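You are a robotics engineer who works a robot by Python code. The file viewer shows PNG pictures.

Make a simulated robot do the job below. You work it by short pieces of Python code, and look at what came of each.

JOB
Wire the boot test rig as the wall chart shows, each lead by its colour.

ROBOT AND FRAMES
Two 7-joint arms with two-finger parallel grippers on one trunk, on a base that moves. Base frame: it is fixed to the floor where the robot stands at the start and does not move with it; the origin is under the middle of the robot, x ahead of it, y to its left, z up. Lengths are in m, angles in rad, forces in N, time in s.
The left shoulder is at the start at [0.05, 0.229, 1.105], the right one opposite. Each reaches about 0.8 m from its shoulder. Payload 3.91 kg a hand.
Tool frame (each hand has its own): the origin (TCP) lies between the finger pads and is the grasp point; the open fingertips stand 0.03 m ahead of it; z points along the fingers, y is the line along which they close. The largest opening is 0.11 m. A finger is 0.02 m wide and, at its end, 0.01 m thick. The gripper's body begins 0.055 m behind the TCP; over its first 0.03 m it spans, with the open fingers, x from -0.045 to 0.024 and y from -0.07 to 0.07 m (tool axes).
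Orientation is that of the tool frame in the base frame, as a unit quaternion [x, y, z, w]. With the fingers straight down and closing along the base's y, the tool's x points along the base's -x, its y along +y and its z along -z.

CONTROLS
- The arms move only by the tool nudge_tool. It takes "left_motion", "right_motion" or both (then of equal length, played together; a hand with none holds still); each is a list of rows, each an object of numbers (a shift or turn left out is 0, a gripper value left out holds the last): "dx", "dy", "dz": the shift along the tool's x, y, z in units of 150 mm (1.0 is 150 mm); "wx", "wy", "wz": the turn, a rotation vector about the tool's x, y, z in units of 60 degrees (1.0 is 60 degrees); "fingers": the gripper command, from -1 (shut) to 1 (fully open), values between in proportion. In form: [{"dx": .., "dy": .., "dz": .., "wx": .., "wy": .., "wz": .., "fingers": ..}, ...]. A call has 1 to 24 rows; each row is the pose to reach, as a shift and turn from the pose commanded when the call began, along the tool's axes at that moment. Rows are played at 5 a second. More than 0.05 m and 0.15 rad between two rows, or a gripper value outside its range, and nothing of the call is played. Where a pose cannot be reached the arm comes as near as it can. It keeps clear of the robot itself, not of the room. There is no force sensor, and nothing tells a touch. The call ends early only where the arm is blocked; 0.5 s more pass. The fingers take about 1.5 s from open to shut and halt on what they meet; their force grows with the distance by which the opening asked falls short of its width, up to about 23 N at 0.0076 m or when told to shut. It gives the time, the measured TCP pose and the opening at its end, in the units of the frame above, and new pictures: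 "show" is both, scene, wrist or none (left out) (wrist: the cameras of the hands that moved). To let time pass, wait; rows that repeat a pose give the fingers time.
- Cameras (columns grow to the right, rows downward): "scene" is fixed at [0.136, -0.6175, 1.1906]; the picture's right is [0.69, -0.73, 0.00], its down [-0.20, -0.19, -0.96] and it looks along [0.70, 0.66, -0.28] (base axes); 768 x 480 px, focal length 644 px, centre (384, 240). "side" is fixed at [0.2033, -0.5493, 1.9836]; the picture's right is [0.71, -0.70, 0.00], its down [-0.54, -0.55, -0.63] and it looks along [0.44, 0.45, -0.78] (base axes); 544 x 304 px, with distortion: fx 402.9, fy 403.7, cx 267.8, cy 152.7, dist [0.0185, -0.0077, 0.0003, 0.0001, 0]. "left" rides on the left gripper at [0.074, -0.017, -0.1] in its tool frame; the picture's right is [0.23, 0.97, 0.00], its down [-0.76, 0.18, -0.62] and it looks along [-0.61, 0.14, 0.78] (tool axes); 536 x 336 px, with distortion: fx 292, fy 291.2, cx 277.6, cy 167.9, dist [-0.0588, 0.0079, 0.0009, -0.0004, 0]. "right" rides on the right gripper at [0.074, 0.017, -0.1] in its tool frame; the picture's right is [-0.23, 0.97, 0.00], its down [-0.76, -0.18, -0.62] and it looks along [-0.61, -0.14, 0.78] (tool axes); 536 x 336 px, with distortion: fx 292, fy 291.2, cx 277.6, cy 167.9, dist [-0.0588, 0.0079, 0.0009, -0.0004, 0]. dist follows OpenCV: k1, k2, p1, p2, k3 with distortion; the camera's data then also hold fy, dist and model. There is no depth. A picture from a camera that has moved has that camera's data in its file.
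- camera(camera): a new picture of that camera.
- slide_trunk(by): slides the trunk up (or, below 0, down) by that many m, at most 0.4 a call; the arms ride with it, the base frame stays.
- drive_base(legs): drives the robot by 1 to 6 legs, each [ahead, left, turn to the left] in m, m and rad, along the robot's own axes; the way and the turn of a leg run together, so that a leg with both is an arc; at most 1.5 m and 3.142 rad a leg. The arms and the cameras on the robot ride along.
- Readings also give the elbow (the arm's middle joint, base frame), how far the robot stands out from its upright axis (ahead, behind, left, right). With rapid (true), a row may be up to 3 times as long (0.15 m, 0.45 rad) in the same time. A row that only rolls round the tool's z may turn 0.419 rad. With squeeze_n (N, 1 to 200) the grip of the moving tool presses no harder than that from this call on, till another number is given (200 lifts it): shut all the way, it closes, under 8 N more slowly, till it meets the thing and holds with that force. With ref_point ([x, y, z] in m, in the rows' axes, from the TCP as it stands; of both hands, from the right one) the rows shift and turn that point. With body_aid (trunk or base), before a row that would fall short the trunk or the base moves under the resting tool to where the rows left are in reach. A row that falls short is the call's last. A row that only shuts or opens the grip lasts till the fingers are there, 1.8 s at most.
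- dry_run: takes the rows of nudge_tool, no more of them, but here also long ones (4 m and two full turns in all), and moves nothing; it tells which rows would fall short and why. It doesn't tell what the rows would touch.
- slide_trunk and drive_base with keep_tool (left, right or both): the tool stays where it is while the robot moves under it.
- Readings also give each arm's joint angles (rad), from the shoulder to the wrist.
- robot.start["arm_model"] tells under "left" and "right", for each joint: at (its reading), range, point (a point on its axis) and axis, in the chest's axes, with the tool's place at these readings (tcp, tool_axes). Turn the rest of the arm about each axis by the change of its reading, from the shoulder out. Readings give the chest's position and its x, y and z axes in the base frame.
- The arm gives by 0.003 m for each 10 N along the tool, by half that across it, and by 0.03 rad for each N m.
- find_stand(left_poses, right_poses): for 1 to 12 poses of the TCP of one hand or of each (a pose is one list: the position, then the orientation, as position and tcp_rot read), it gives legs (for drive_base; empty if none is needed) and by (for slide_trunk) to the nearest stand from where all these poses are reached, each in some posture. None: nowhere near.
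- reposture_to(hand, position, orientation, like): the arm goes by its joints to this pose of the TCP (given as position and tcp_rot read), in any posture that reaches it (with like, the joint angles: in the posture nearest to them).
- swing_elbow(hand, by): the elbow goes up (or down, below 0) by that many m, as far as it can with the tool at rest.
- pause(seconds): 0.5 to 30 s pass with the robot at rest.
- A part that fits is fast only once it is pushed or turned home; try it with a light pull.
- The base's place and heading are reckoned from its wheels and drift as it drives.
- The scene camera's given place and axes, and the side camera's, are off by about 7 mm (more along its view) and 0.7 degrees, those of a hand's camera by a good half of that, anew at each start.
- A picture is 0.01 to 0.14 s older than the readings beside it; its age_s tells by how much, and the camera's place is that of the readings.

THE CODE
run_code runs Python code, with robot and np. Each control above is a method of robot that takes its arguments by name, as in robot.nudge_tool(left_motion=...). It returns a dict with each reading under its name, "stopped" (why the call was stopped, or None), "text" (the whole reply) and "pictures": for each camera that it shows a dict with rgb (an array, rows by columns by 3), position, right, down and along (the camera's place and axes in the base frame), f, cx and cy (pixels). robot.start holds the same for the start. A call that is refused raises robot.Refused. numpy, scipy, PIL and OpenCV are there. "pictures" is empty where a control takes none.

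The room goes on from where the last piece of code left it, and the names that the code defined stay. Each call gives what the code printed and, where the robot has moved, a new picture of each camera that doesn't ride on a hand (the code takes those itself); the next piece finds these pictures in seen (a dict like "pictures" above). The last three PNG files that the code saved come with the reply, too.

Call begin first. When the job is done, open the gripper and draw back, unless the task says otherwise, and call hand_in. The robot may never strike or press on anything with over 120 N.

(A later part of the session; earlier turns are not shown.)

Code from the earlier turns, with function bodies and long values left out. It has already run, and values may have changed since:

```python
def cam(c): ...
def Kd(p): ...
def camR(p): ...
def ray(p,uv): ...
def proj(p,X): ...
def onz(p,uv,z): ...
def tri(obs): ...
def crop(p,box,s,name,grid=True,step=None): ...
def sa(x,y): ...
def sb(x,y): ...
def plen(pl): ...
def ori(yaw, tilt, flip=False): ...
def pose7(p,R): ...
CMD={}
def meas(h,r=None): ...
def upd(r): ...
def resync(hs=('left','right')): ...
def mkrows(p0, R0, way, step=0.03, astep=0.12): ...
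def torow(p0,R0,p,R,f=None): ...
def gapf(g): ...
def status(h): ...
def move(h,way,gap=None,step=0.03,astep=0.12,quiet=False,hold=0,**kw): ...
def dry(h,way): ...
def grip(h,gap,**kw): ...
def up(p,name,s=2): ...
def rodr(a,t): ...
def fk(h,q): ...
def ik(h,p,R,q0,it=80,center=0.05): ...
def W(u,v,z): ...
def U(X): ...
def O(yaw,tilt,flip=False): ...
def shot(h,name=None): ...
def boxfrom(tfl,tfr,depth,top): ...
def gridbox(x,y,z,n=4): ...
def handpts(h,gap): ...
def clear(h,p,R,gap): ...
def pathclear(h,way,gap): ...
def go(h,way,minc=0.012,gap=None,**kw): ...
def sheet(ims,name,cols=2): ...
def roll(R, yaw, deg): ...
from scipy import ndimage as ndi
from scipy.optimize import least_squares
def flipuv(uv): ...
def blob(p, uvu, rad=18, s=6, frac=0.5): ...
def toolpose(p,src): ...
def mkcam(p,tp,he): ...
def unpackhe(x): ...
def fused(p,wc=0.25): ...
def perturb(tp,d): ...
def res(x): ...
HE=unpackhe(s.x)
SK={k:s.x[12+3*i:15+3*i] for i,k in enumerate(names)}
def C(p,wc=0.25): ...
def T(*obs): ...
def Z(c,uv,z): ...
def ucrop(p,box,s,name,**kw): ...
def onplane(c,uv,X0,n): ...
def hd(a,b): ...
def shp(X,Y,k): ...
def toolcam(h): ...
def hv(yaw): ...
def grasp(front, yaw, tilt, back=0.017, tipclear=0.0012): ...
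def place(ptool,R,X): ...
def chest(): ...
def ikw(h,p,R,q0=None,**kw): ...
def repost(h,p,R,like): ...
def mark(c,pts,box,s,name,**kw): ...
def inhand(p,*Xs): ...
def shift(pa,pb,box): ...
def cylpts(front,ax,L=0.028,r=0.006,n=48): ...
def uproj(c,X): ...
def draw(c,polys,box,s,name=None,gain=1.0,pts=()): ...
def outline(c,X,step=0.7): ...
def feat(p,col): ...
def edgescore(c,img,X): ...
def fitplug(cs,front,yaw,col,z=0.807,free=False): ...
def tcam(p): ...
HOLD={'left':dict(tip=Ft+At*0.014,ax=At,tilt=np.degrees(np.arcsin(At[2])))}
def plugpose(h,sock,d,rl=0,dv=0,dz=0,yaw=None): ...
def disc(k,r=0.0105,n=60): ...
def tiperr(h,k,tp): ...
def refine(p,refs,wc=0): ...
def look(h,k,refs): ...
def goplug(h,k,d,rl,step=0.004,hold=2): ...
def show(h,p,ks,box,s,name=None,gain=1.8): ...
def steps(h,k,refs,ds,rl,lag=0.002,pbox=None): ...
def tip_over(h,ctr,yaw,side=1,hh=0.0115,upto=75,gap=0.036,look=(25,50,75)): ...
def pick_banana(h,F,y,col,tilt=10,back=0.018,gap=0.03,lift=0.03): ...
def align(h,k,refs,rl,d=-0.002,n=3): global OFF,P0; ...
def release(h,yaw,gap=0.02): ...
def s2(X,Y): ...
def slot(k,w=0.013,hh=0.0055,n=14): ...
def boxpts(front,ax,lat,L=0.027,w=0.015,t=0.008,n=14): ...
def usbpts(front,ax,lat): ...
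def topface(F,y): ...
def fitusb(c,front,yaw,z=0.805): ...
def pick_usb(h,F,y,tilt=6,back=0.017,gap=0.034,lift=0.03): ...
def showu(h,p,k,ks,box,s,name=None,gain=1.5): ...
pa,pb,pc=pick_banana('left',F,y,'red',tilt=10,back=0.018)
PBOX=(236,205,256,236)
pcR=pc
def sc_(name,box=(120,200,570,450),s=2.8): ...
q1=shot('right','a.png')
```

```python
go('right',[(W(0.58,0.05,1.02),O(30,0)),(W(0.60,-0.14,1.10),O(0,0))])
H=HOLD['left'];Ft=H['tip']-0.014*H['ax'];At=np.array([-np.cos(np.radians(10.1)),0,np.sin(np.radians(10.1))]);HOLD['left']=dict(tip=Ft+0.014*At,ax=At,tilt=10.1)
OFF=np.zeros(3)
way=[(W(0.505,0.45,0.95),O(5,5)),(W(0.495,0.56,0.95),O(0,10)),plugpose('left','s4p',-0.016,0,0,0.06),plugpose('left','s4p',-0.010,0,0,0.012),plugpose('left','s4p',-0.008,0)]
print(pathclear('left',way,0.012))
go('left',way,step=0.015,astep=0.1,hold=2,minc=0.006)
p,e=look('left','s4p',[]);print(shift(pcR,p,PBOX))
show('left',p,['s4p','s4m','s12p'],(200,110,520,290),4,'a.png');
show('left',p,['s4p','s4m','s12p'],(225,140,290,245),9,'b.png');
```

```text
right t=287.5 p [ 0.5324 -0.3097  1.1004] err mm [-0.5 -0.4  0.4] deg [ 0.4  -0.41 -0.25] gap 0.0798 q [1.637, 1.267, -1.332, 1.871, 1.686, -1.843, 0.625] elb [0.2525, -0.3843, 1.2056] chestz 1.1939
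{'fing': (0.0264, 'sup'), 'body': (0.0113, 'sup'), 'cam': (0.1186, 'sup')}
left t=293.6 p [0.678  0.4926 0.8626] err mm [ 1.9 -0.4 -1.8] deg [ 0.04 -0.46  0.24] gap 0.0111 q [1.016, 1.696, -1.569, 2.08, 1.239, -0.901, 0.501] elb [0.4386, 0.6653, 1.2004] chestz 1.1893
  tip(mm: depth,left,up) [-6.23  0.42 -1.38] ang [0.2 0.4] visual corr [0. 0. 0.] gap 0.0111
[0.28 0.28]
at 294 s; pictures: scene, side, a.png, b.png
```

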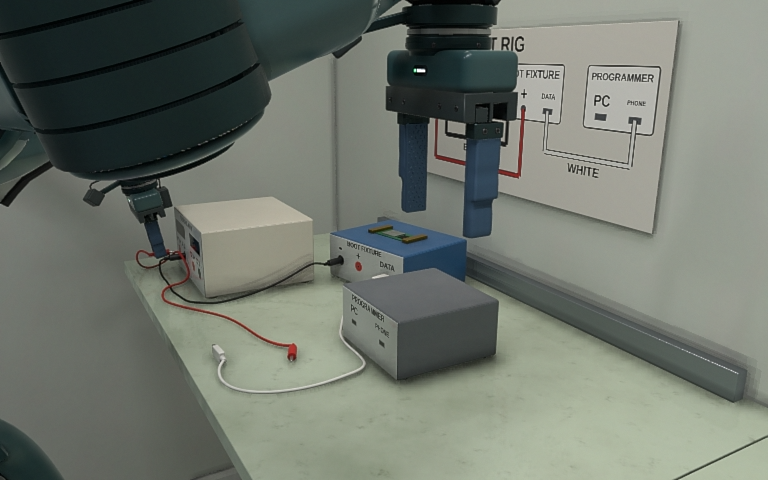

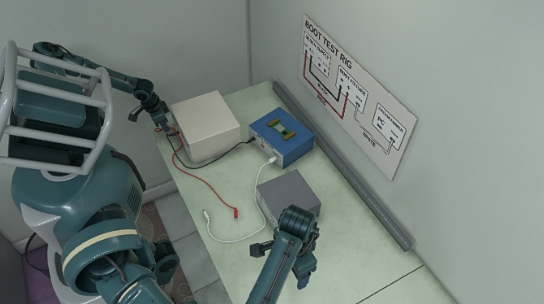

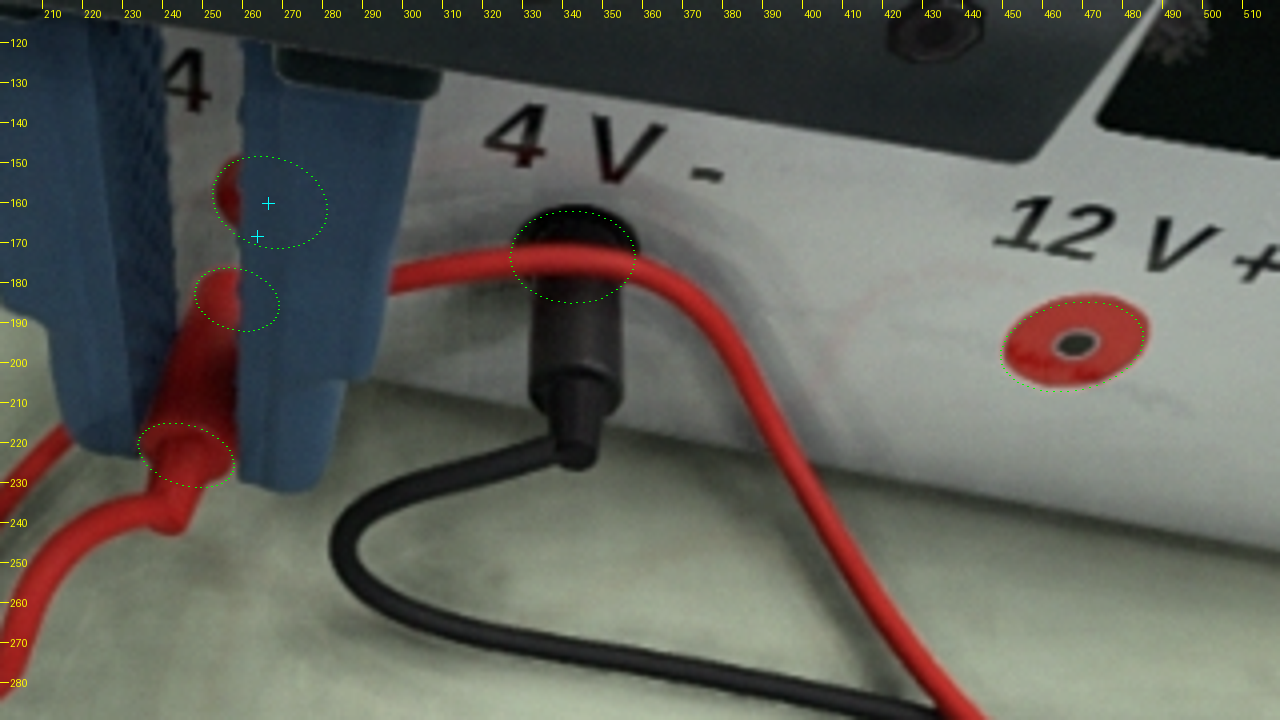

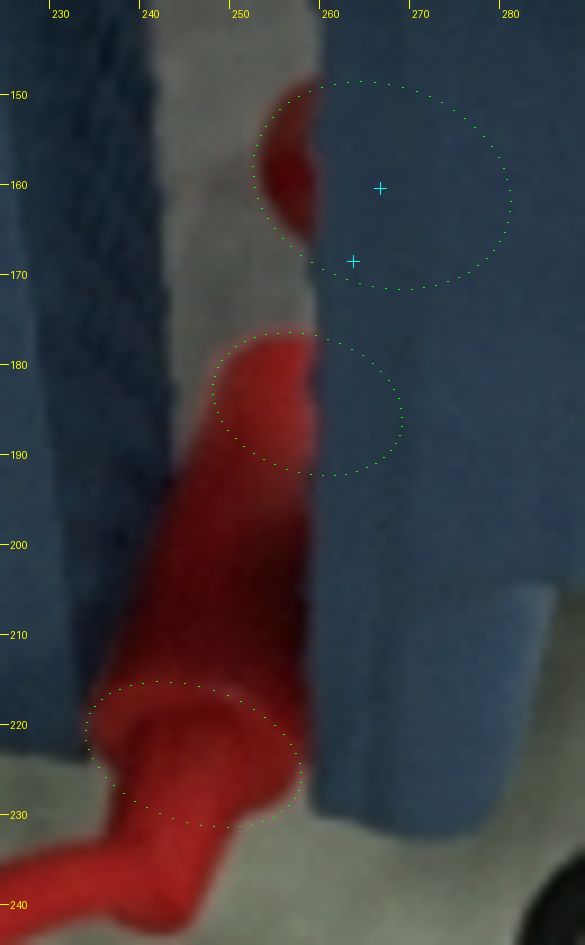

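```python
p,e=align('left','s4p',['s12p'],0)
p,e=steps('left','s4p',['s12p'],[0.0,0.002,0.004,0.006,0.008],0,lag=0.0027)
show('left',p,['s4p','s4m','s12p'],(200,110,520,290),4,'a.png');
```

```text
tip(mm: depth,left,up) [-6.68  0.86 -2.3 ] ang [0.2 0.4] visual corr [-0.45  0.42 -0.91] gap 0.0111
  tip(mm: depth,left,up) [-1.68 -1.36  0.29] ang [0.2 0.3] visual corr [ 0.17  0.82 -0.48] gap 0.0111
  tip(mm: depth,left,up) [-1.31 -0.36  0.41] ang [0.2 0.3] visual corr [-0.21  0.11 -0.33] gap 0.0111
  tip(mm: depth,left,up) [-0.67  0.49  0.29] ang [0.1 0.3] visual corr [-0.33 -0.02 -0.37] gap 0.0111
d 0.0  tip(mm: depth,left,up) [0.48 0.65 0.24] ang [0.1 0.3] visual corr [ 0.07  0.92 -0.7 ] gap 0.0111
     slip px [ 0.06 -0.01]
d 2.0  tip(mm: depth,left,up) [ 1.78 -0.06  0.57] ang [0.  0.1] visual corr [-0.43 -0.19 -0.32] gap 0.0111
     slip px [ 0.04 -0.07]
d 4.0  tip(mm: depth,left,up) [3.07 0.01 0.63] ang [0.1 0.1] visual corr [-0.09  0.22 -0.28] gap 0.0111
     slip px [-0.01  0.01]
d 6.0  tip(mm: depth,left,up) [ 5.61 -0.07  0.53] ang [0.1 0.1] visual corr [-0.06  0.59 -0.56] gap 0.0111
     slip px [-0.16  0.08]
d 8.0  tip(mm: depth,left,up) [ 6.91 -0.07  0.57] ang [ 0.1 -0.2] visual corr [-0.04  0.5  -0.46] gap 0.0111
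     slip px [-0.11  0.07]
at 299 s; pictures: scene, side, a.png
```

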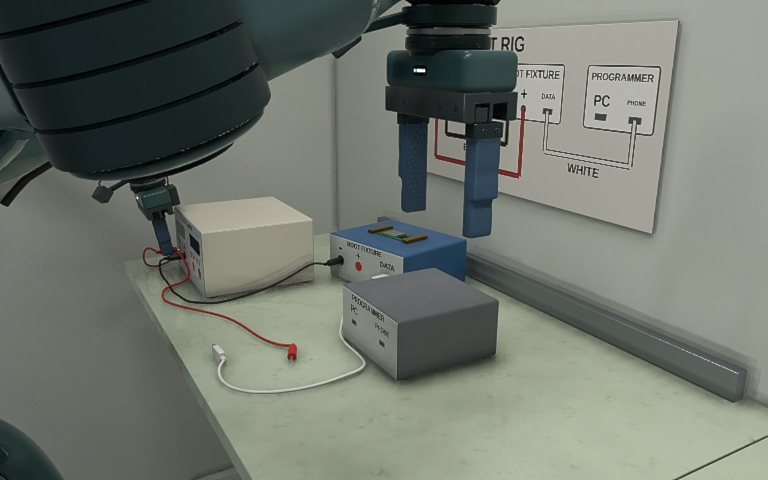

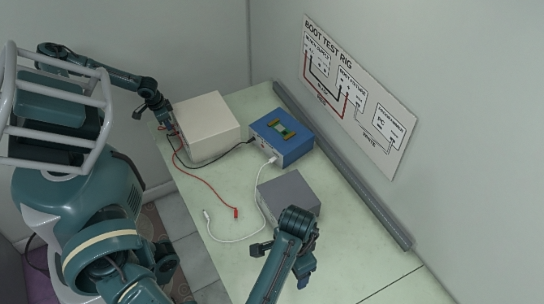

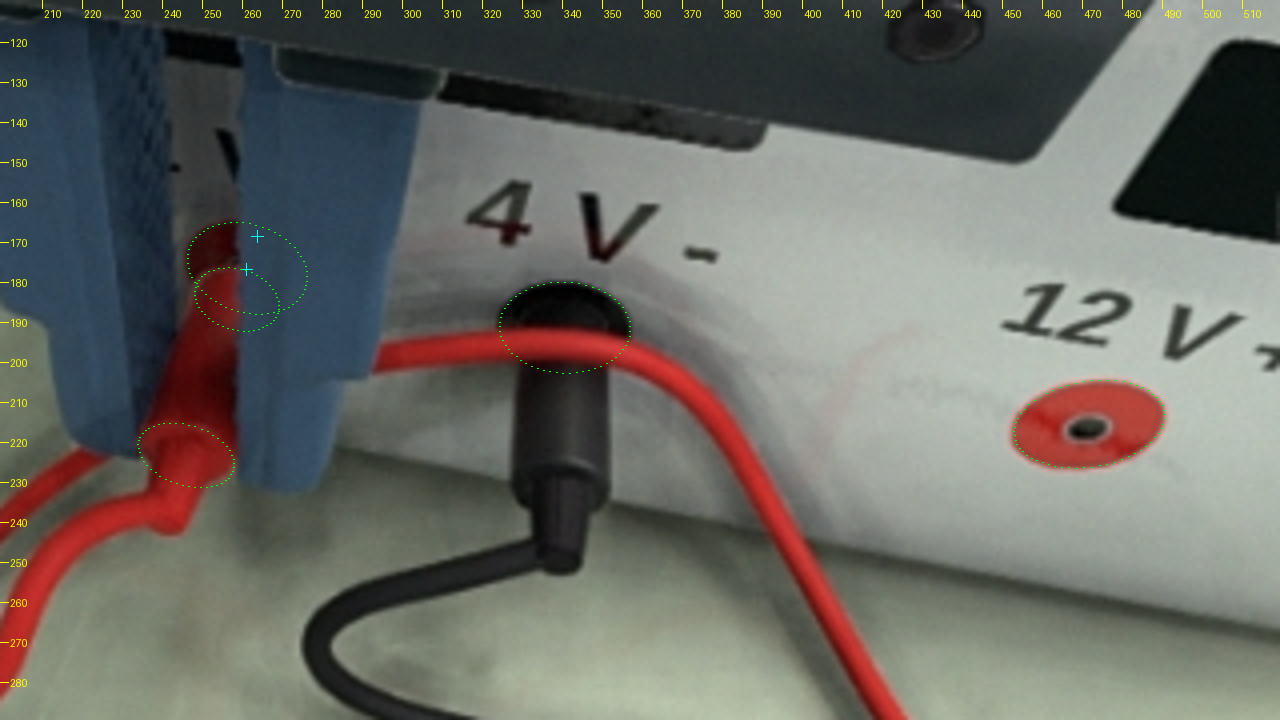

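```python
p,e=steps('left','s4p',['s12p'],[0.010,0.012,0.014,0.0155,0.017,0.0185],0,lag=0.006)
show('left',p,['s4p','s4m','s12p'],(200,110,520,290),4,'a.png');
```

```text
d 10.0  tip(mm: depth,left,up) [7.16 0.2  0.84] ang [ 0.2 -0.3] visual corr [-0.09  0.06 -0.14] gap 0.0111
     slip px [-0.16  0.01]
d 12.0  tip(mm: depth,left,up) [ 8.25 -0.01  0.71] ang [ 0.1 -0.4] visual corr [ 0.16  0.73 -0.43] gap 0.0111
     slip px [-0.13  0.05]
d 14.0  tip(mm: depth,left,up) [ 9.53 -0.41  0.12] ang [ 0.1 -0.5] visual corr [-0.17  0.29 -0.41] gap 0.0111
     slip px [-0.12  0.07]
d 15.5  tip(mm: depth,left,up) [11.95  0.11  0.69] ang [ 0.1 -0.5] visual corr [-0.    0.18 -0.16] gap 0.0111
     slip px [-0.18  0.1 ]
d 17.0  tip(mm: depth,left,up) [13.11 -0.09  0.39] ang [ 0.1 -0.5] visual corr [-0.12  0.45 -0.49] gap 0.0111
     slip px [-0.2   0.06]
d 18.5  tip(mm: depth,left,up) [13.15 -0.09  0.34] ang [ 0.1 -0.6] visual corr [-0.08  0.5  -0.49] gap 0.0111
     slip px [-0.24  0.13]
at 302 s; pictures: scene, side, a.png
```

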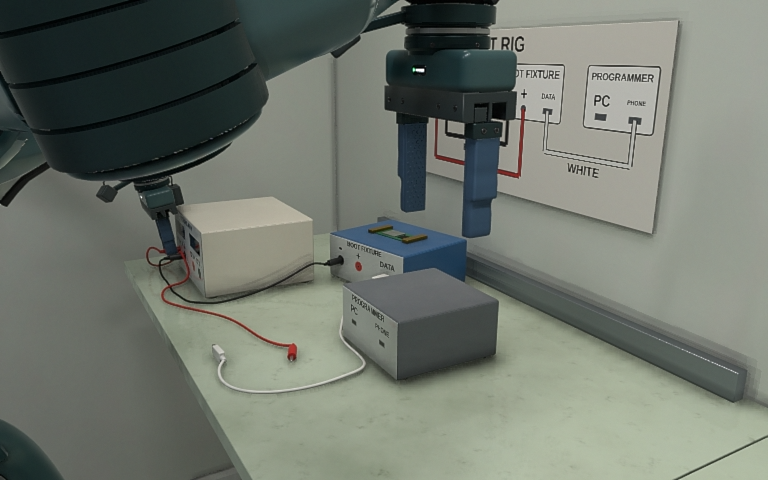

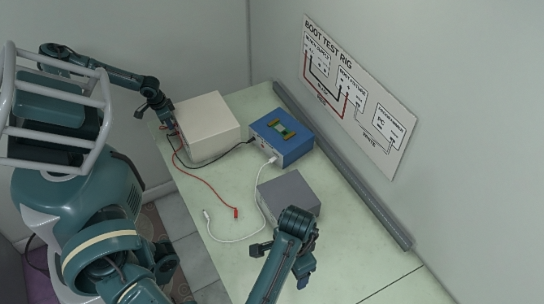

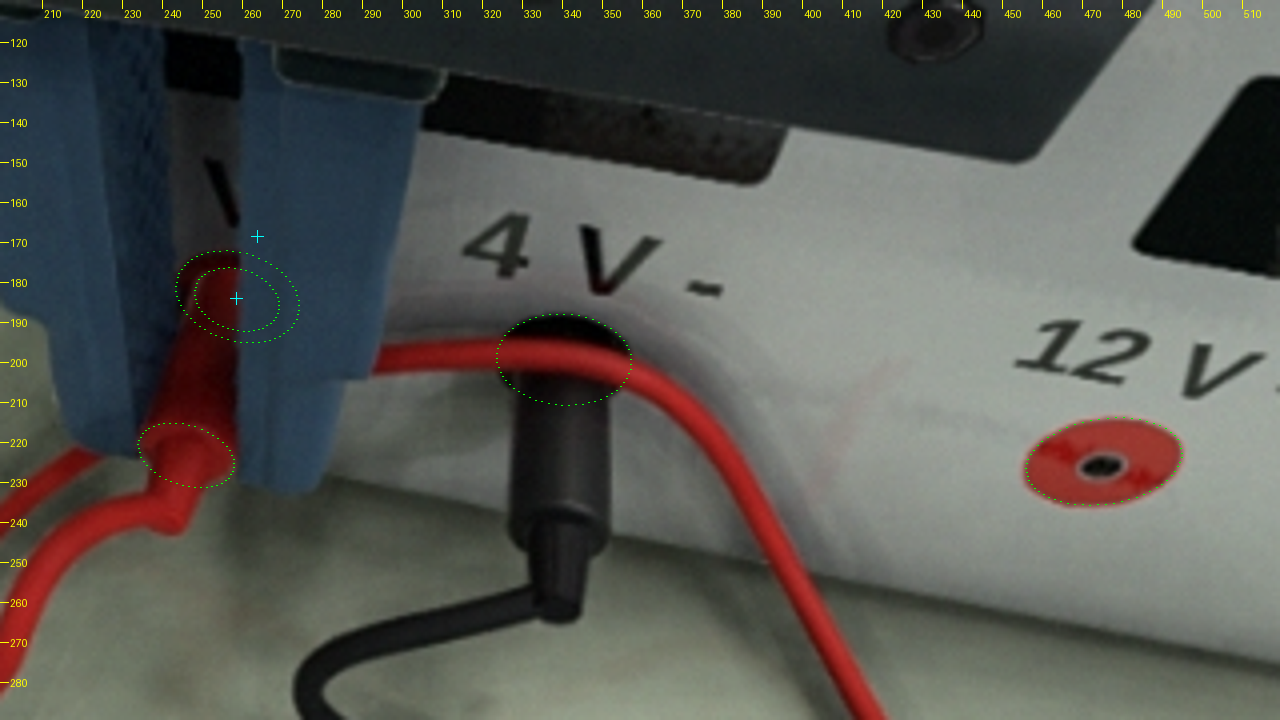

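```python
p,e=steps('left','s4p',['s12p'],[0.014,0.011,0.0135],0,lag=0.01)
release('left',0)
go('left',[(W(0.50,0.64,0.98),O(0,5))],gap=0.06,minc=0.005,hold=1)
p=shot('left','b.png')
c=C(q1,0);f=Z(c,(246,216),0.807);r=Z(c,(242,189),0.807)
F,y,sc=fitplug([c],f,hd(f,r),'red');print(U(F),y,sc)
gp,gR=grasp(F,y,6,back=0.018);print(clear('left',gp,gR,0.03))
go('left',[(W(0.54,0.45,1.02),O(-30,3)),(gp+[0,0,0.13],gR),(gp+[0,0,0.07],gR)],gap=0.04,hold=1)
p=shot('left','a.png')
```

```text
d 14.0  tip(mm: depth,left,up) [13.55 -0.37  0.13] ang [ 0.1 -0.2] visual corr [-0.12  0.28 -0.35] gap 0.0111
     slip px [-0.31  0.11]
d 11.0  tip(mm: depth,left,up) [13.25 -0.22  0.26] ang [0.1 0.2] visual corr [-0.12  0.59 -0.62] gap 0.0111
     slip px [-0.28  0.05]
d 13.5  tip(mm: depth,left,up) [13.27 -0.22  0.32] ang [0.1 0.1] visual corr [-0.11  0.55 -0.56] gap 0.0111
     slip px [-0.28  0.07]
left t=304.6 p [0.6982 0.4875 0.865 ] err mm [ 2.7  0.3 -1.2] deg [-0.01 -0.11  0.11] gap 0.0199 q [1.026, 1.641, -1.532, 2.025, 1.276, -0.944, 0.478] elb [0.4535, 0.6619, 1.1898] chestz 1.1893
left t=306.4 p [0.678  0.4916 0.9249] err mm [ 2.2 -1.6 -0.4] deg [-0.01 -0.11  0.11] gap 0.02 q [1.079, 1.784, -1.428, 2.157, 1.384, -1.068, 0.428] elb [0.4144, 0.6704, 1.2142] chestz 1.1893
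left t=307.4 p [0.6663 0.4658 0.9795] err mm [ 1.  -0.  -0.5] deg [-0.01 -0.33  0.19] gap 0.0603 q [1.143, 1.749, -1.265, 2.225, 1.513, -1.354, 0.499] elb [0.4279, 0.6659, 1.2092] chestz 1.1893
[0.5927 0.1997 0.807 ] -114.19436216439841 48.648563385009766
{'fing': (0.0012, 'table'), 'body': (0.0035, 'prg'), 'cam': (0.0664, 'prg')}
left t=313.0 p [0.6428 0.0324 0.8996] err mm [ 3.9 -0.9 -3.5] deg [0.21 0.01 0.16] gap 0.0401 q [1.243, 0.298, -1.491, 1.662, 1.319, -1.499, -0.644] elb [0.657, 0.3487, 1.0928] chestz 1.1873
at 313 s; pictures: scene, side, b.png, a.png
```

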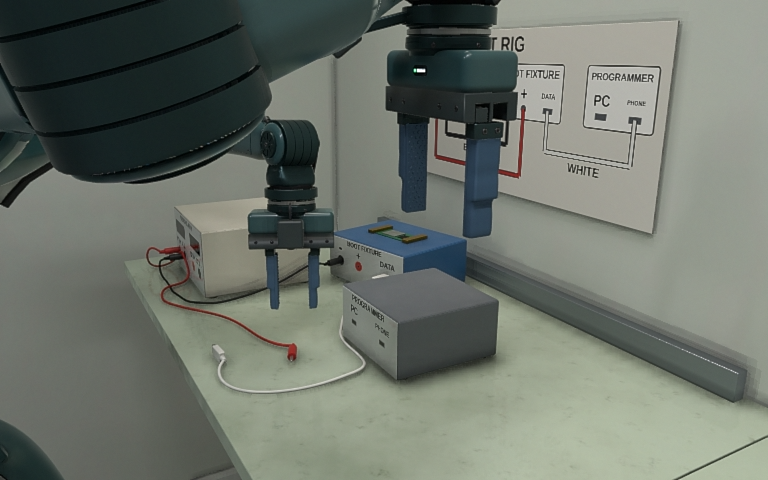

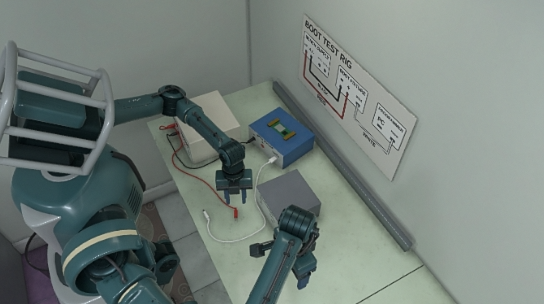

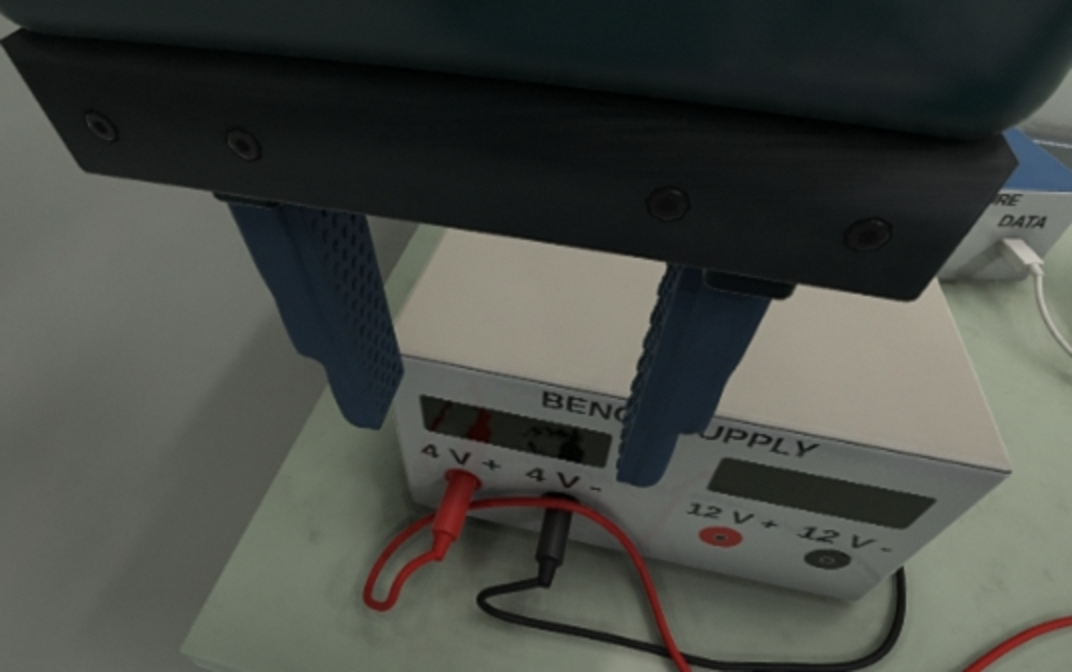

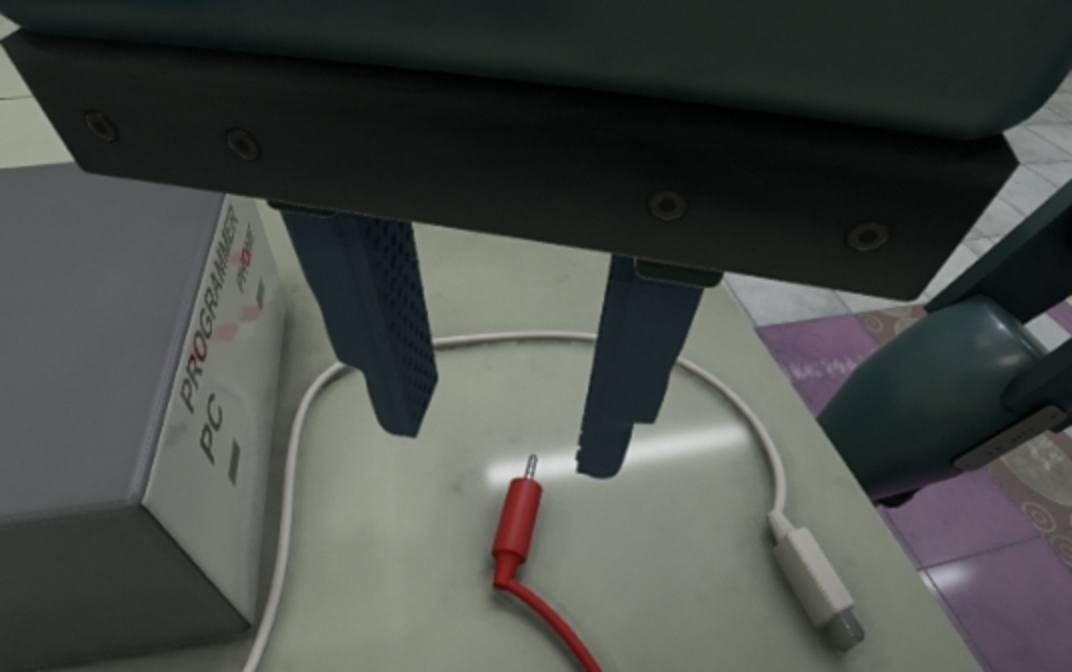

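```python
CMD['left']=fused(p,0)
F,y,sc=fitplug([C(p,0)],F,y,'red');print(U(F),y,sc)
gp,gR=grasp(F,y,5,back=0.017);print(clear('left',gp,gR,0.03))
pa,pb,pc=pick_banana('left',F,y,'red',tilt=5,back=0.017)
```

```text
[0.5921 0.1993 0.807 ] -114.02053529766833 55.91286849975586
{'fing': (0.0012, 'table'), 'body': (0.0052, 'prg'), 'cam': (0.0665, 'prg')}
left t=313.9 p [0.6369 0.0321 0.8499] err mm [-0.2  0.1  2.1] deg [ 0.09 -0.17  0.1 ] gap 0.0302 q [1.171, 0.278, -1.562, 1.611, 1.234, -1.419, -0.648] elb [0.6515, 0.3437, 1.0703] chestz 1.1899
refit [0.5918 0.1992 0.807 ] -114.01609933086266 52.10694122314453
  down 0 [-0.1   0.11] corner height mm 2.0
  down 1 [ 0.08 -1.  ] corner height mm 0.8
  down 2 [-0.05 -0.14] corner height mm 0.5
in hand [-0.0181  0.0003  0.0259] [-0.9964 -0.0024  0.0851] 42.548316955566406
left t=317.8 p [0.6371 0.0335 0.8318] err mm [-0.3  1.5  3.6] deg [-0.28 -0.47  0.01] gap 0.0112 q [1.14, 0.276, -1.581, 1.587, 1.199, -1.382, -0.66] elb [0.6462, 0.3477, 1.0626] chestz 1.1899
left t=319.5 p [0.6359 0.0334 0.8589] err mm [-1.5  1.4  0.7] deg [-0.28 -0.47  0.01] gap 0.0112 q [1.18, 0.286, -1.546, 1.634, 1.236, -1.435, -0.639] elb [0.6512, 0.3467, 1.0733] chestz 1.1899
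at 320 s; pictures: scene, side, a.png
```

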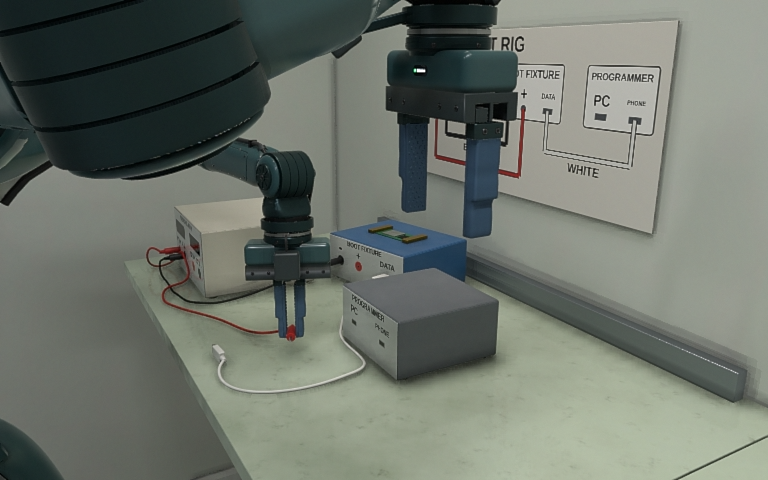

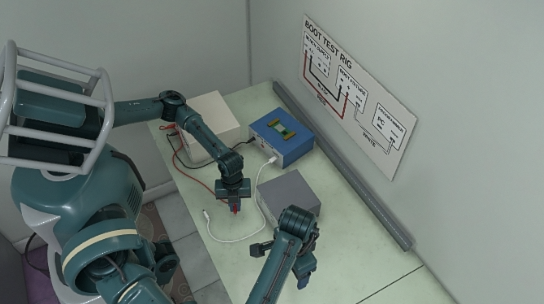

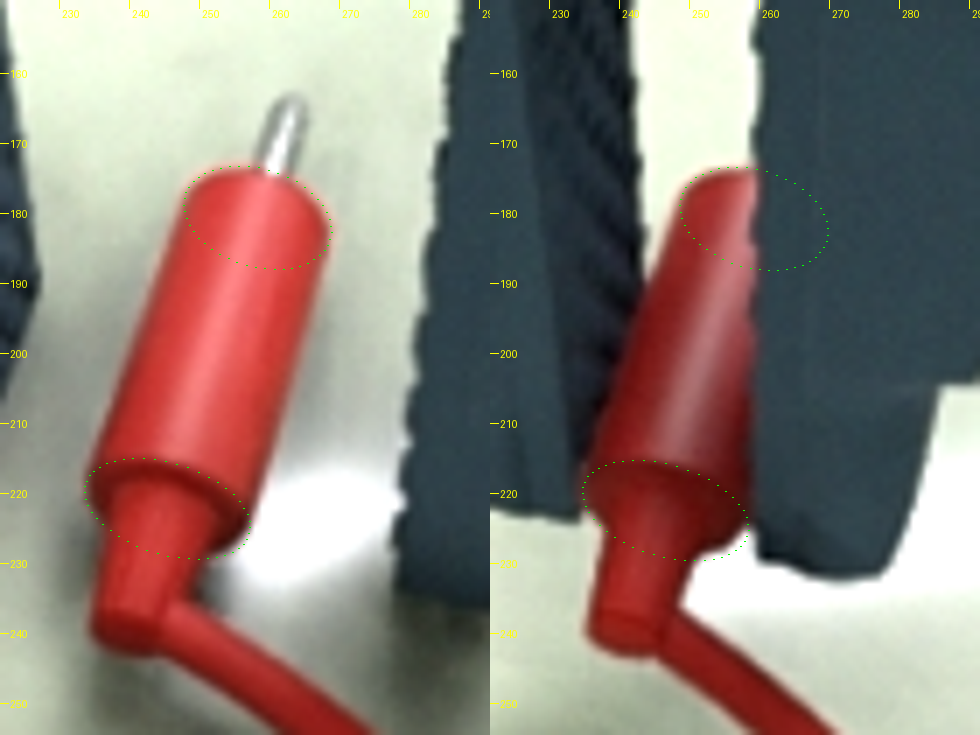

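```python
At=HOLD['left']['ax'];Ft=np.array([-0.0178,-0.0002,0.0255]);HOLD['left']['tip']=Ft+0.014*At;pcR=pc
OFF=np.zeros(3)
for rl in (0,6,10):
    print(rl,[clear('left',*plugpose('left','fp',d,rl),0.02) for d in (-0.03,0.014)])
RL=8
way=[(W(0.60,0.24,0.91),O(-105,5)),(W(0.62,0.32,0.92),O(-20,5)),plugpose('left','fp',-0.07,RL,-0.015,0.03),plugpose('left','fp',-0.025,RL,0,0.003),plugpose('left','fp',-0.008,RL)]
print(pathclear('left',way,0.012))
go('left',way,step=0.015,astep=0.1,hold=2,minc=0.006)
p,e=look('left','fp',[]);print(shift(pcR,p,PBOX))
show('left',p,['fp','fm'],(140,110,460,290),4,'a.png');
show('left',p,['fp','fm'],(225,120,290,245),8,'b.png');
```

```text
0 [{'fing': (0.0324, 'table'), 'body': (0.0019, 'sup'), 'cam': (0.0843, 'sup')}, {'fing': (0.0068, 'fix'), 'body': (0.0008, 'sup'), 'cam': (0.0744, 'sup')}]
6 [{'fing': (0.0304, 'table'), 'body': (0.0129, 'sup'), 'cam': (0.0947, 'sup')}, {'fing': (0.0068, 'fix'), 'body': (0.0104, 'sup'), 'cam': (0.0846, 'sup')}]
10 [{'fing': (0.0291, 'table'), 'body': (0.0203, 'sup'), 'cam': (0.0984, 'prg')}, {'fing': (0.0068, 'fix'), 'body': (0.0178, 'sup'), 'cam': (0.0914, 'sup')}]
{'fing': (0.0288, 'fix'), 'body': (0.0153, 'sup'), 'cam': (0.0896, 'prg')}
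left t=326.8 p [0.846  0.1629 0.8662] err mm [-1.   0.2  2.2] deg [-0.05 -0.28 -0.07] gap 0.0112 q [1.187, 0.408, -1.34, 1.164, 1.07, -1.557, 0.965] elb [0.6547, 0.3854, 1.086] chestz 1.1891
  tip(mm: depth,left,up) [-9.43 -0.62  2.94] ang [-0.1  0.3] visual corr [0. 0. 0.] gap 0.0112
[-0.51  1.1 ]
at 327 s; pictures: scene, side, a.png, b.png
```

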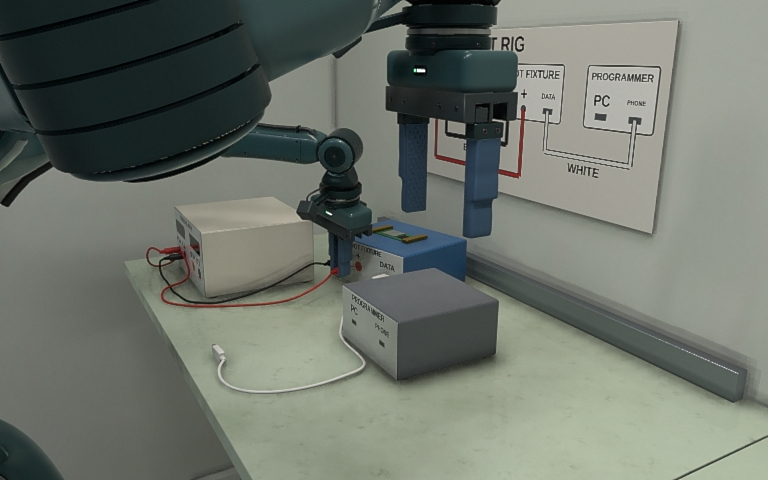

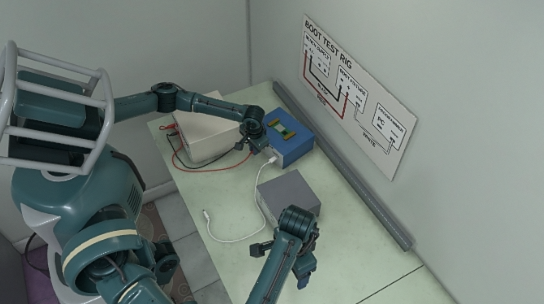

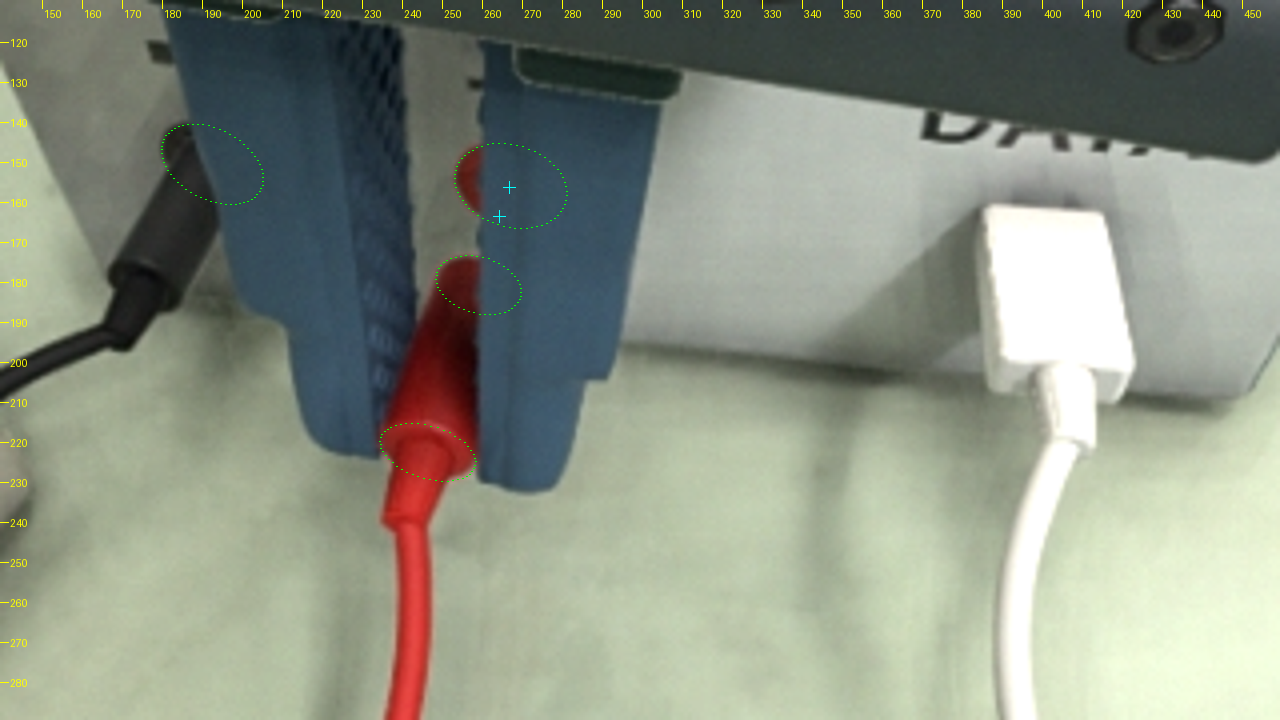

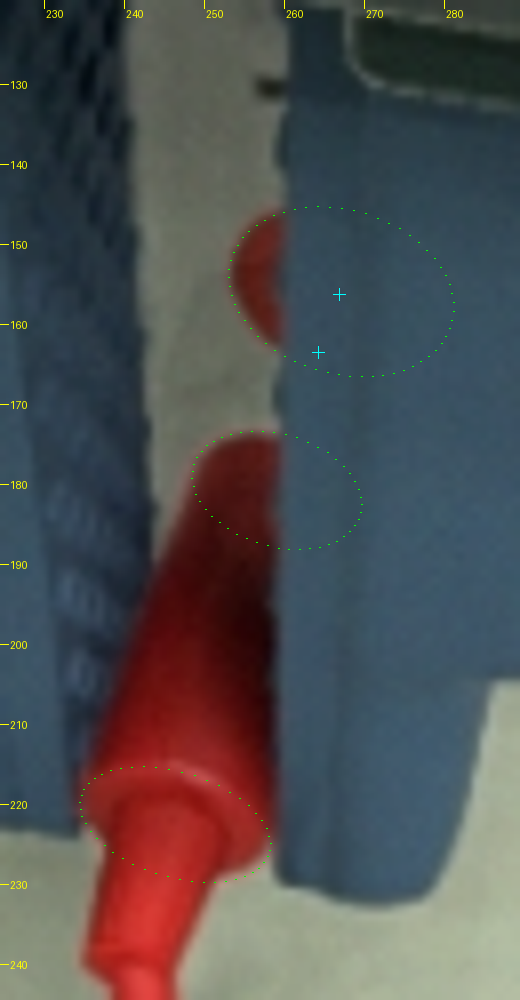

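```python
refine_blob=refine
def refine(p,refs,wc=0):
    if not refs[0].startswith('arc:'): return refine_blob(p,refs,wc)
    k=refs[0][4:];tp=fused(p,wc);g=p['rgb'][::-1,::-1,1].astype(np.float32);he=HE[p['hand']]
    c=mkcam(p,tp,he);X=disc(k,0.009,160);uv=uproj(c,X);ctr=uproj(c,SK[k])[0]
    sel=(uv[:,0]<257.0)&(uv[:,1]<170.5);X=X[sel];uv=uv[sel]
    if sel.sum()<8: return tp,np.zeros(6)
    tg=np.gradient(uproj(c,disc(k,0.009,160)),axis=0)[sel];N=np.c_[tg[:,1],-tg[:,0]];N/=np.linalg.norm(N,axis=1)[:,None];N*=np.sign(((uv-ctr)*N).sum(1))[:,None]
    ts=np.linspace(-2.5,2.5,51);E=[]
    for a,n in zip(uv,N):
        Qs=a+ts[:,None]*n;v=ndi.map_coordinates(g,[Qs[:,1],Qs[:,0]],order=3);gr=np.clip(np.gradient(v),0,None)**2
        E.append(a+n*(gr@ts/gr.sum()))
    E=np.array(E)
    def rs(d):
        q=uproj(mkcam(p,perturb(tp,d),he),X)
        return np.r_[((q-E)*N).sum(1)/0.25/np.sqrt(len(E)/4),d/np.array([.0005]*3+[.0012]*3)]
    s=least_squares(rs,np.zeros(6),x_scale=0.001,loss='soft_l1');return perturb(tp,s.x),s.x
p,e=align('left','fp',['arc:fp'],RL,n=4)
ia=show('left',p,['fp','fm'],(225,120,290,245),8)
p,e=steps('left','fp',['arc:fp'],[0.0,0.002,0.004,0.006,0.008],RL,lag=0.0027)
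sheet([ia,show('left',p,['fp','fm'],(225,120,290,245),8)],'a.png')
```

```text
tip(mm: depth,left,up) [-9.68 -0.2   2.8 ] ang [-0.1  0.3] visual corr [-0.34  0.34 -0.13] gap 0.0112
  tip(mm: depth,left,up) [-1.22  0.94 -0.04] ang [-0.   0.2] visual corr [-0.23  0.3  -0.05] gap 0.0112
  tip(mm: depth,left,up) [-0.53  0.3   0.16] ang [-0.   0.2] visual corr [-0.89  0.22 -0.47] gap 0.0112
d 0.0  tip(mm: depth,left,up) [ 1.18  0.36 -0.54] ang [-0.1  0.2] visual corr [-0.37  0.31 -0.13] gap 0.0112
     slip px [-0.04  0.07]
d 2.0  tip(mm: depth,left,up) [ 2.43 -0.31  0.25] ang [-0.1  0.2] visual corr [0.08 0.13 0.2 ] gap 0.0112
     slip px [0.01 0.04]
d 4.0  tip(mm: depth,left,up) [ 3.48 -0.29  0.42] ang [-0.1 -0. ] visual corr [ 0.33 -0.14  0.22] gap 0.0112
     slip px [0.01 0.06]
d 6.0  tip(mm: depth,left,up) [ 5.62 -0.56  0.67] ang [-0.   0.1] visual corr [-0.37  0.43 -0.07] gap 0.0112
     slip px [-0.03  0.04]
d 8.0  tip(mm: depth,left,up) [ 7.48 -0.41  0.51] ang [-0.1  0. ] visual corr [-0.7   0.72 -0.22] gap 0.0112
     slip px [-0.05  0.05]
at 331 s; pictures: scene, side, a.png
```

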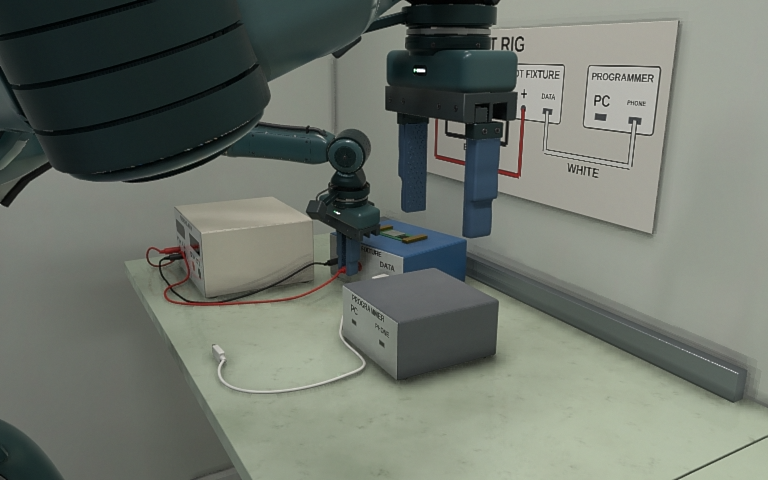

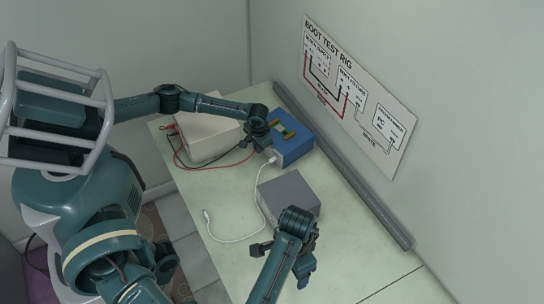

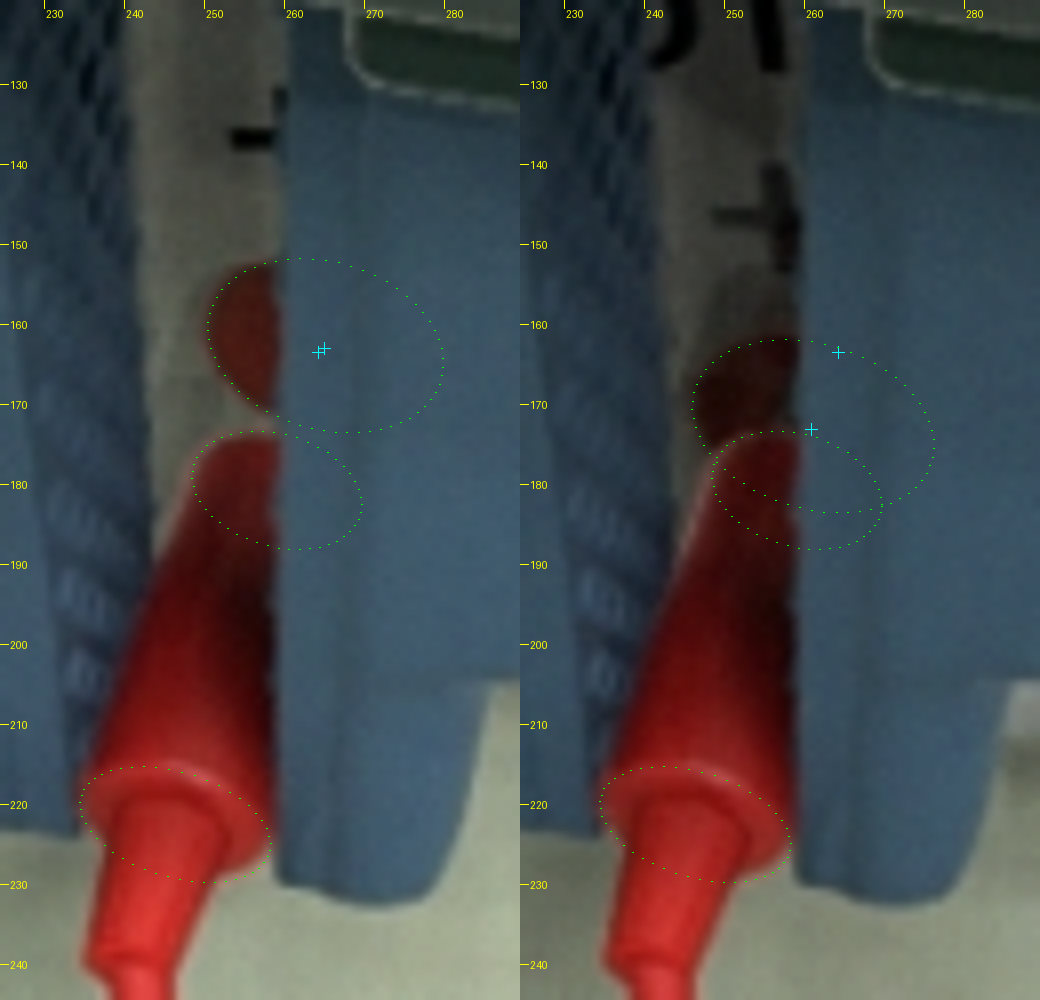

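```python
p,e=steps('left','fp',[],[0.010,0.012,0.0135,0.015,0.0165,0.018],RL,lag=0.006)
show('left',p,['fp','fm'],(140,110,460,290),4,'a.png');
```

```text
d 10.0  tip(mm: depth,left,up) [ 8.21 -0.37  1.01] ang [ 0.1 -0. ] visual corr [0. 0. 0.] gap 0.0112
     slip px [0.05 0.1 ]
d 12.0  tip(mm: depth,left,up) [ 9.57 -1.04  0.61] ang [ 0.1 -0.2] visual corr [0. 0. 0.] gap 0.0112
     slip px [0.05 0.15]
d 13.5  tip(mm: depth,left,up) [11.78  0.41  1.15] ang [ 0.  -0.2] visual corr [0. 0. 0.] gap 0.0112
     slip px [0.01 0.13]
d 15.0  tip(mm: depth,left,up) [12.43 -0.54  0.49] ang [ 0.1 -0.2] visual corr [0. 0. 0.] gap 0.0112
     slip px [-0.04  0.14]
d 16.5  tip(mm: depth,left,up) [14.27 -1.45  1.09] ang [ 0.  -0.2] visual corr [0. 0. 0.] gap 0.0112
     slip px [-0.    0.16]
d 18.0  tip(mm: depth,left,up) [13.76 -0.77  0.86] ang [ 0.  -0.5] visual corr [0. 0. 0.] gap 0.0112
     slip px [0.02 0.18]
at 334 s; pictures: scene, side, a.png
```

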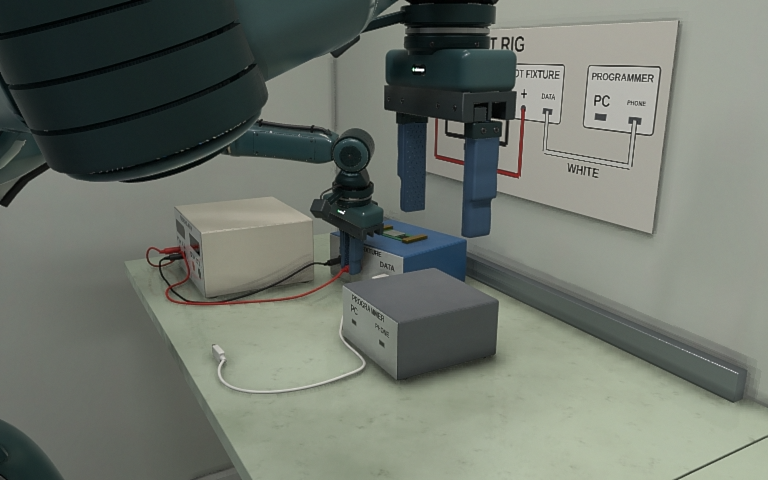

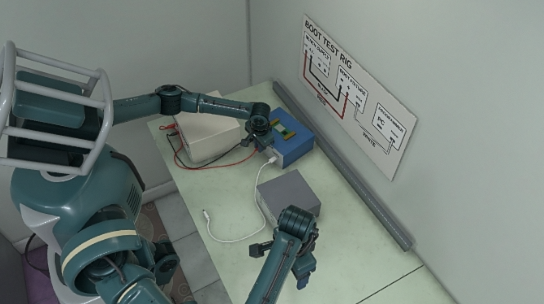

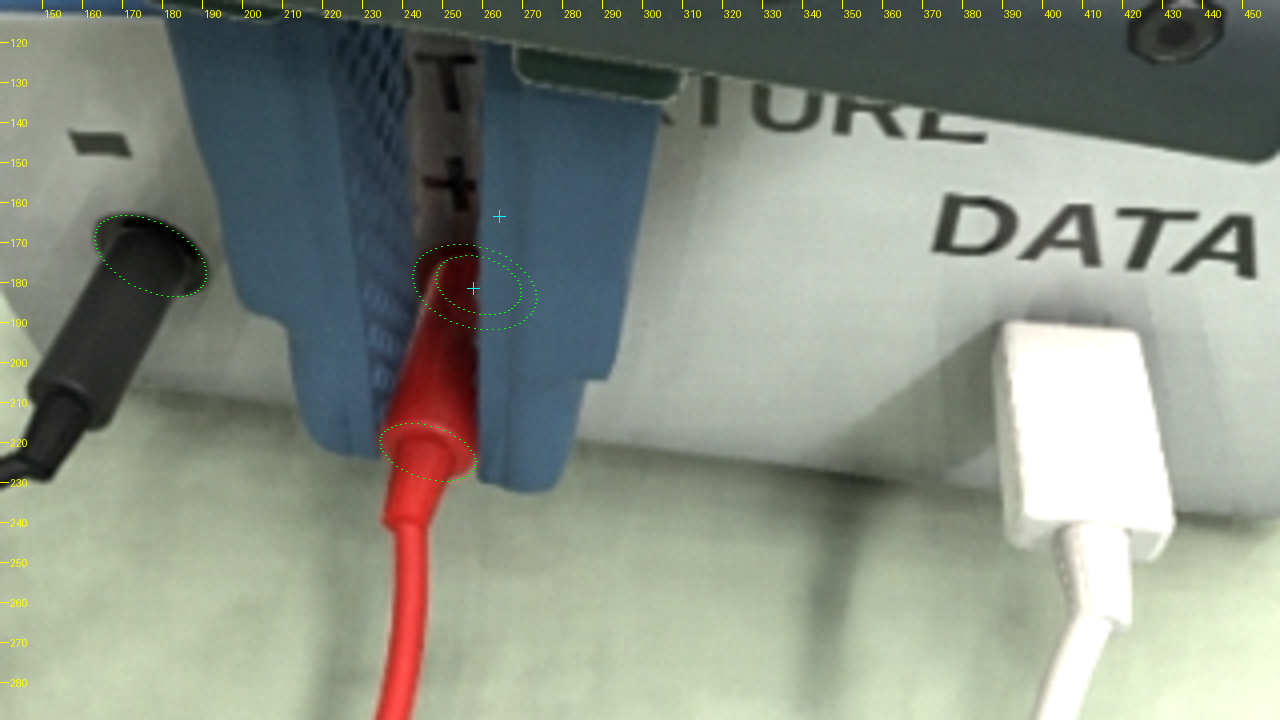

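```python
pS=p;TB=(372,155,452,182)
for d in (0.019,0.014,0.0105,0.013):
    goplug('left','fp',d,RL,step=0.002,hold=1);p,e=look('left','fp',[]);print(d,'panel shift',shift(pS,p,TB),'slip',shift(pS,p,PBOX))
release('left',13.6)
go('left',[(W(0.72,0.39,0.97),O(13,3))],gap=0.08,minc=0.005,hold=1)
p=shot('left','a.png')
go('left',[(W(0.66,0.44,1.04),O(0,0)),(W(0.56,0.64,1.06),O(0,0))])
resync(['right'])
go('right',[(W(0.56,0.10,1.02),O(30,0)),(W(0.50,0.23,0.91),O(90,0))],gap=0.06,hold=1)
q1=shot('right','b.png')
```

```text
tip(mm: depth,left,up) [14.18 -1.55  1.07] ang [-0.  -0.8] visual corr [0. 0. 0.] gap 0.0112
0.019 panel shift [ 0.   -0.08] slip [0.03 0.08]
  tip(mm: depth,left,up) [14.74 -1.29  0.74] ang [-0.  -0.2] visual corr [0. 0. 0.] gap 0.0112
0.014 panel shift [ 0.01 -0.25] slip [0.02 0.14]
  tip(mm: depth,left,up) [14.29 -1.28  0.9 ] ang [-0.1  0.3] visual corr [0. 0. 0.] gap 0.0112
0.0105 panel shift [ 0.06 -0.44] slip [0.03 0.15]
  tip(mm: depth,left,up) [14.3  -1.27  0.87] ang [-0.   0.2] visual corr [0. 0. 0.] gap 0.0112
0.013 panel shift [ 0.08 -0.43] slip [0.06 0.13]
left t=338.0 p [0.8707 0.162  0.8635] err mm [1.  1.  2.3] deg [-0.17 -0.28  0.03] gap 0.0201 q [1.204, 0.349, -1.328, 1.005, 1.065, -1.525, 0.873] elb [0.6559, 0.365, 1.0853] chestz 1.1885
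left t=340.0 p [0.8537 0.1541 0.9227] err mm [-0.4  0.5  2.3] deg [-0.16 -0.16 -0.07] gap 0.0201 q [1.283, 0.396, -1.316, 1.168, 1.121, -1.653, 0.956] elb [0.6635, 0.3784, 1.1078] chestz 1.1882
left t=341.4 p [0.8004 0.1626 0.9709] err mm [-2.2  0.1  0.9] deg [-0.14 -0.44 -0.13] gap 0.0793 q [1.265, 0.569, -1.215, 1.517, 1.25, -1.71, 1.096] elb [0.6555, 0.4308, 1.118] chestz 1.1912
left t=344.3 p [0.7205 0.4481 1.062 ] err mm [-2.1 -0.2  2. ] deg [-0.05 -0.34  0.09] gap 0.0793 q [1.367, 1.482, -1.147, 1.969, 1.637, -1.777, 0.489] elb [0.4988, 0.6428, 1.1874] chestz 1.1899
right t=348.6 p [0.5442 0.0758 0.9095] err mm [-1.2  2.  -0.5] deg [-0.2   0.28  0.01] gap 0.0593 q [1.349, 0.257, -1.676, 2.011, 1.312, -1.522, 0.199] elb [0.4963, -0.219, 1.1217] chestz 1.1901
at 349 s; pictures: scene, side, a.png, b.png
```

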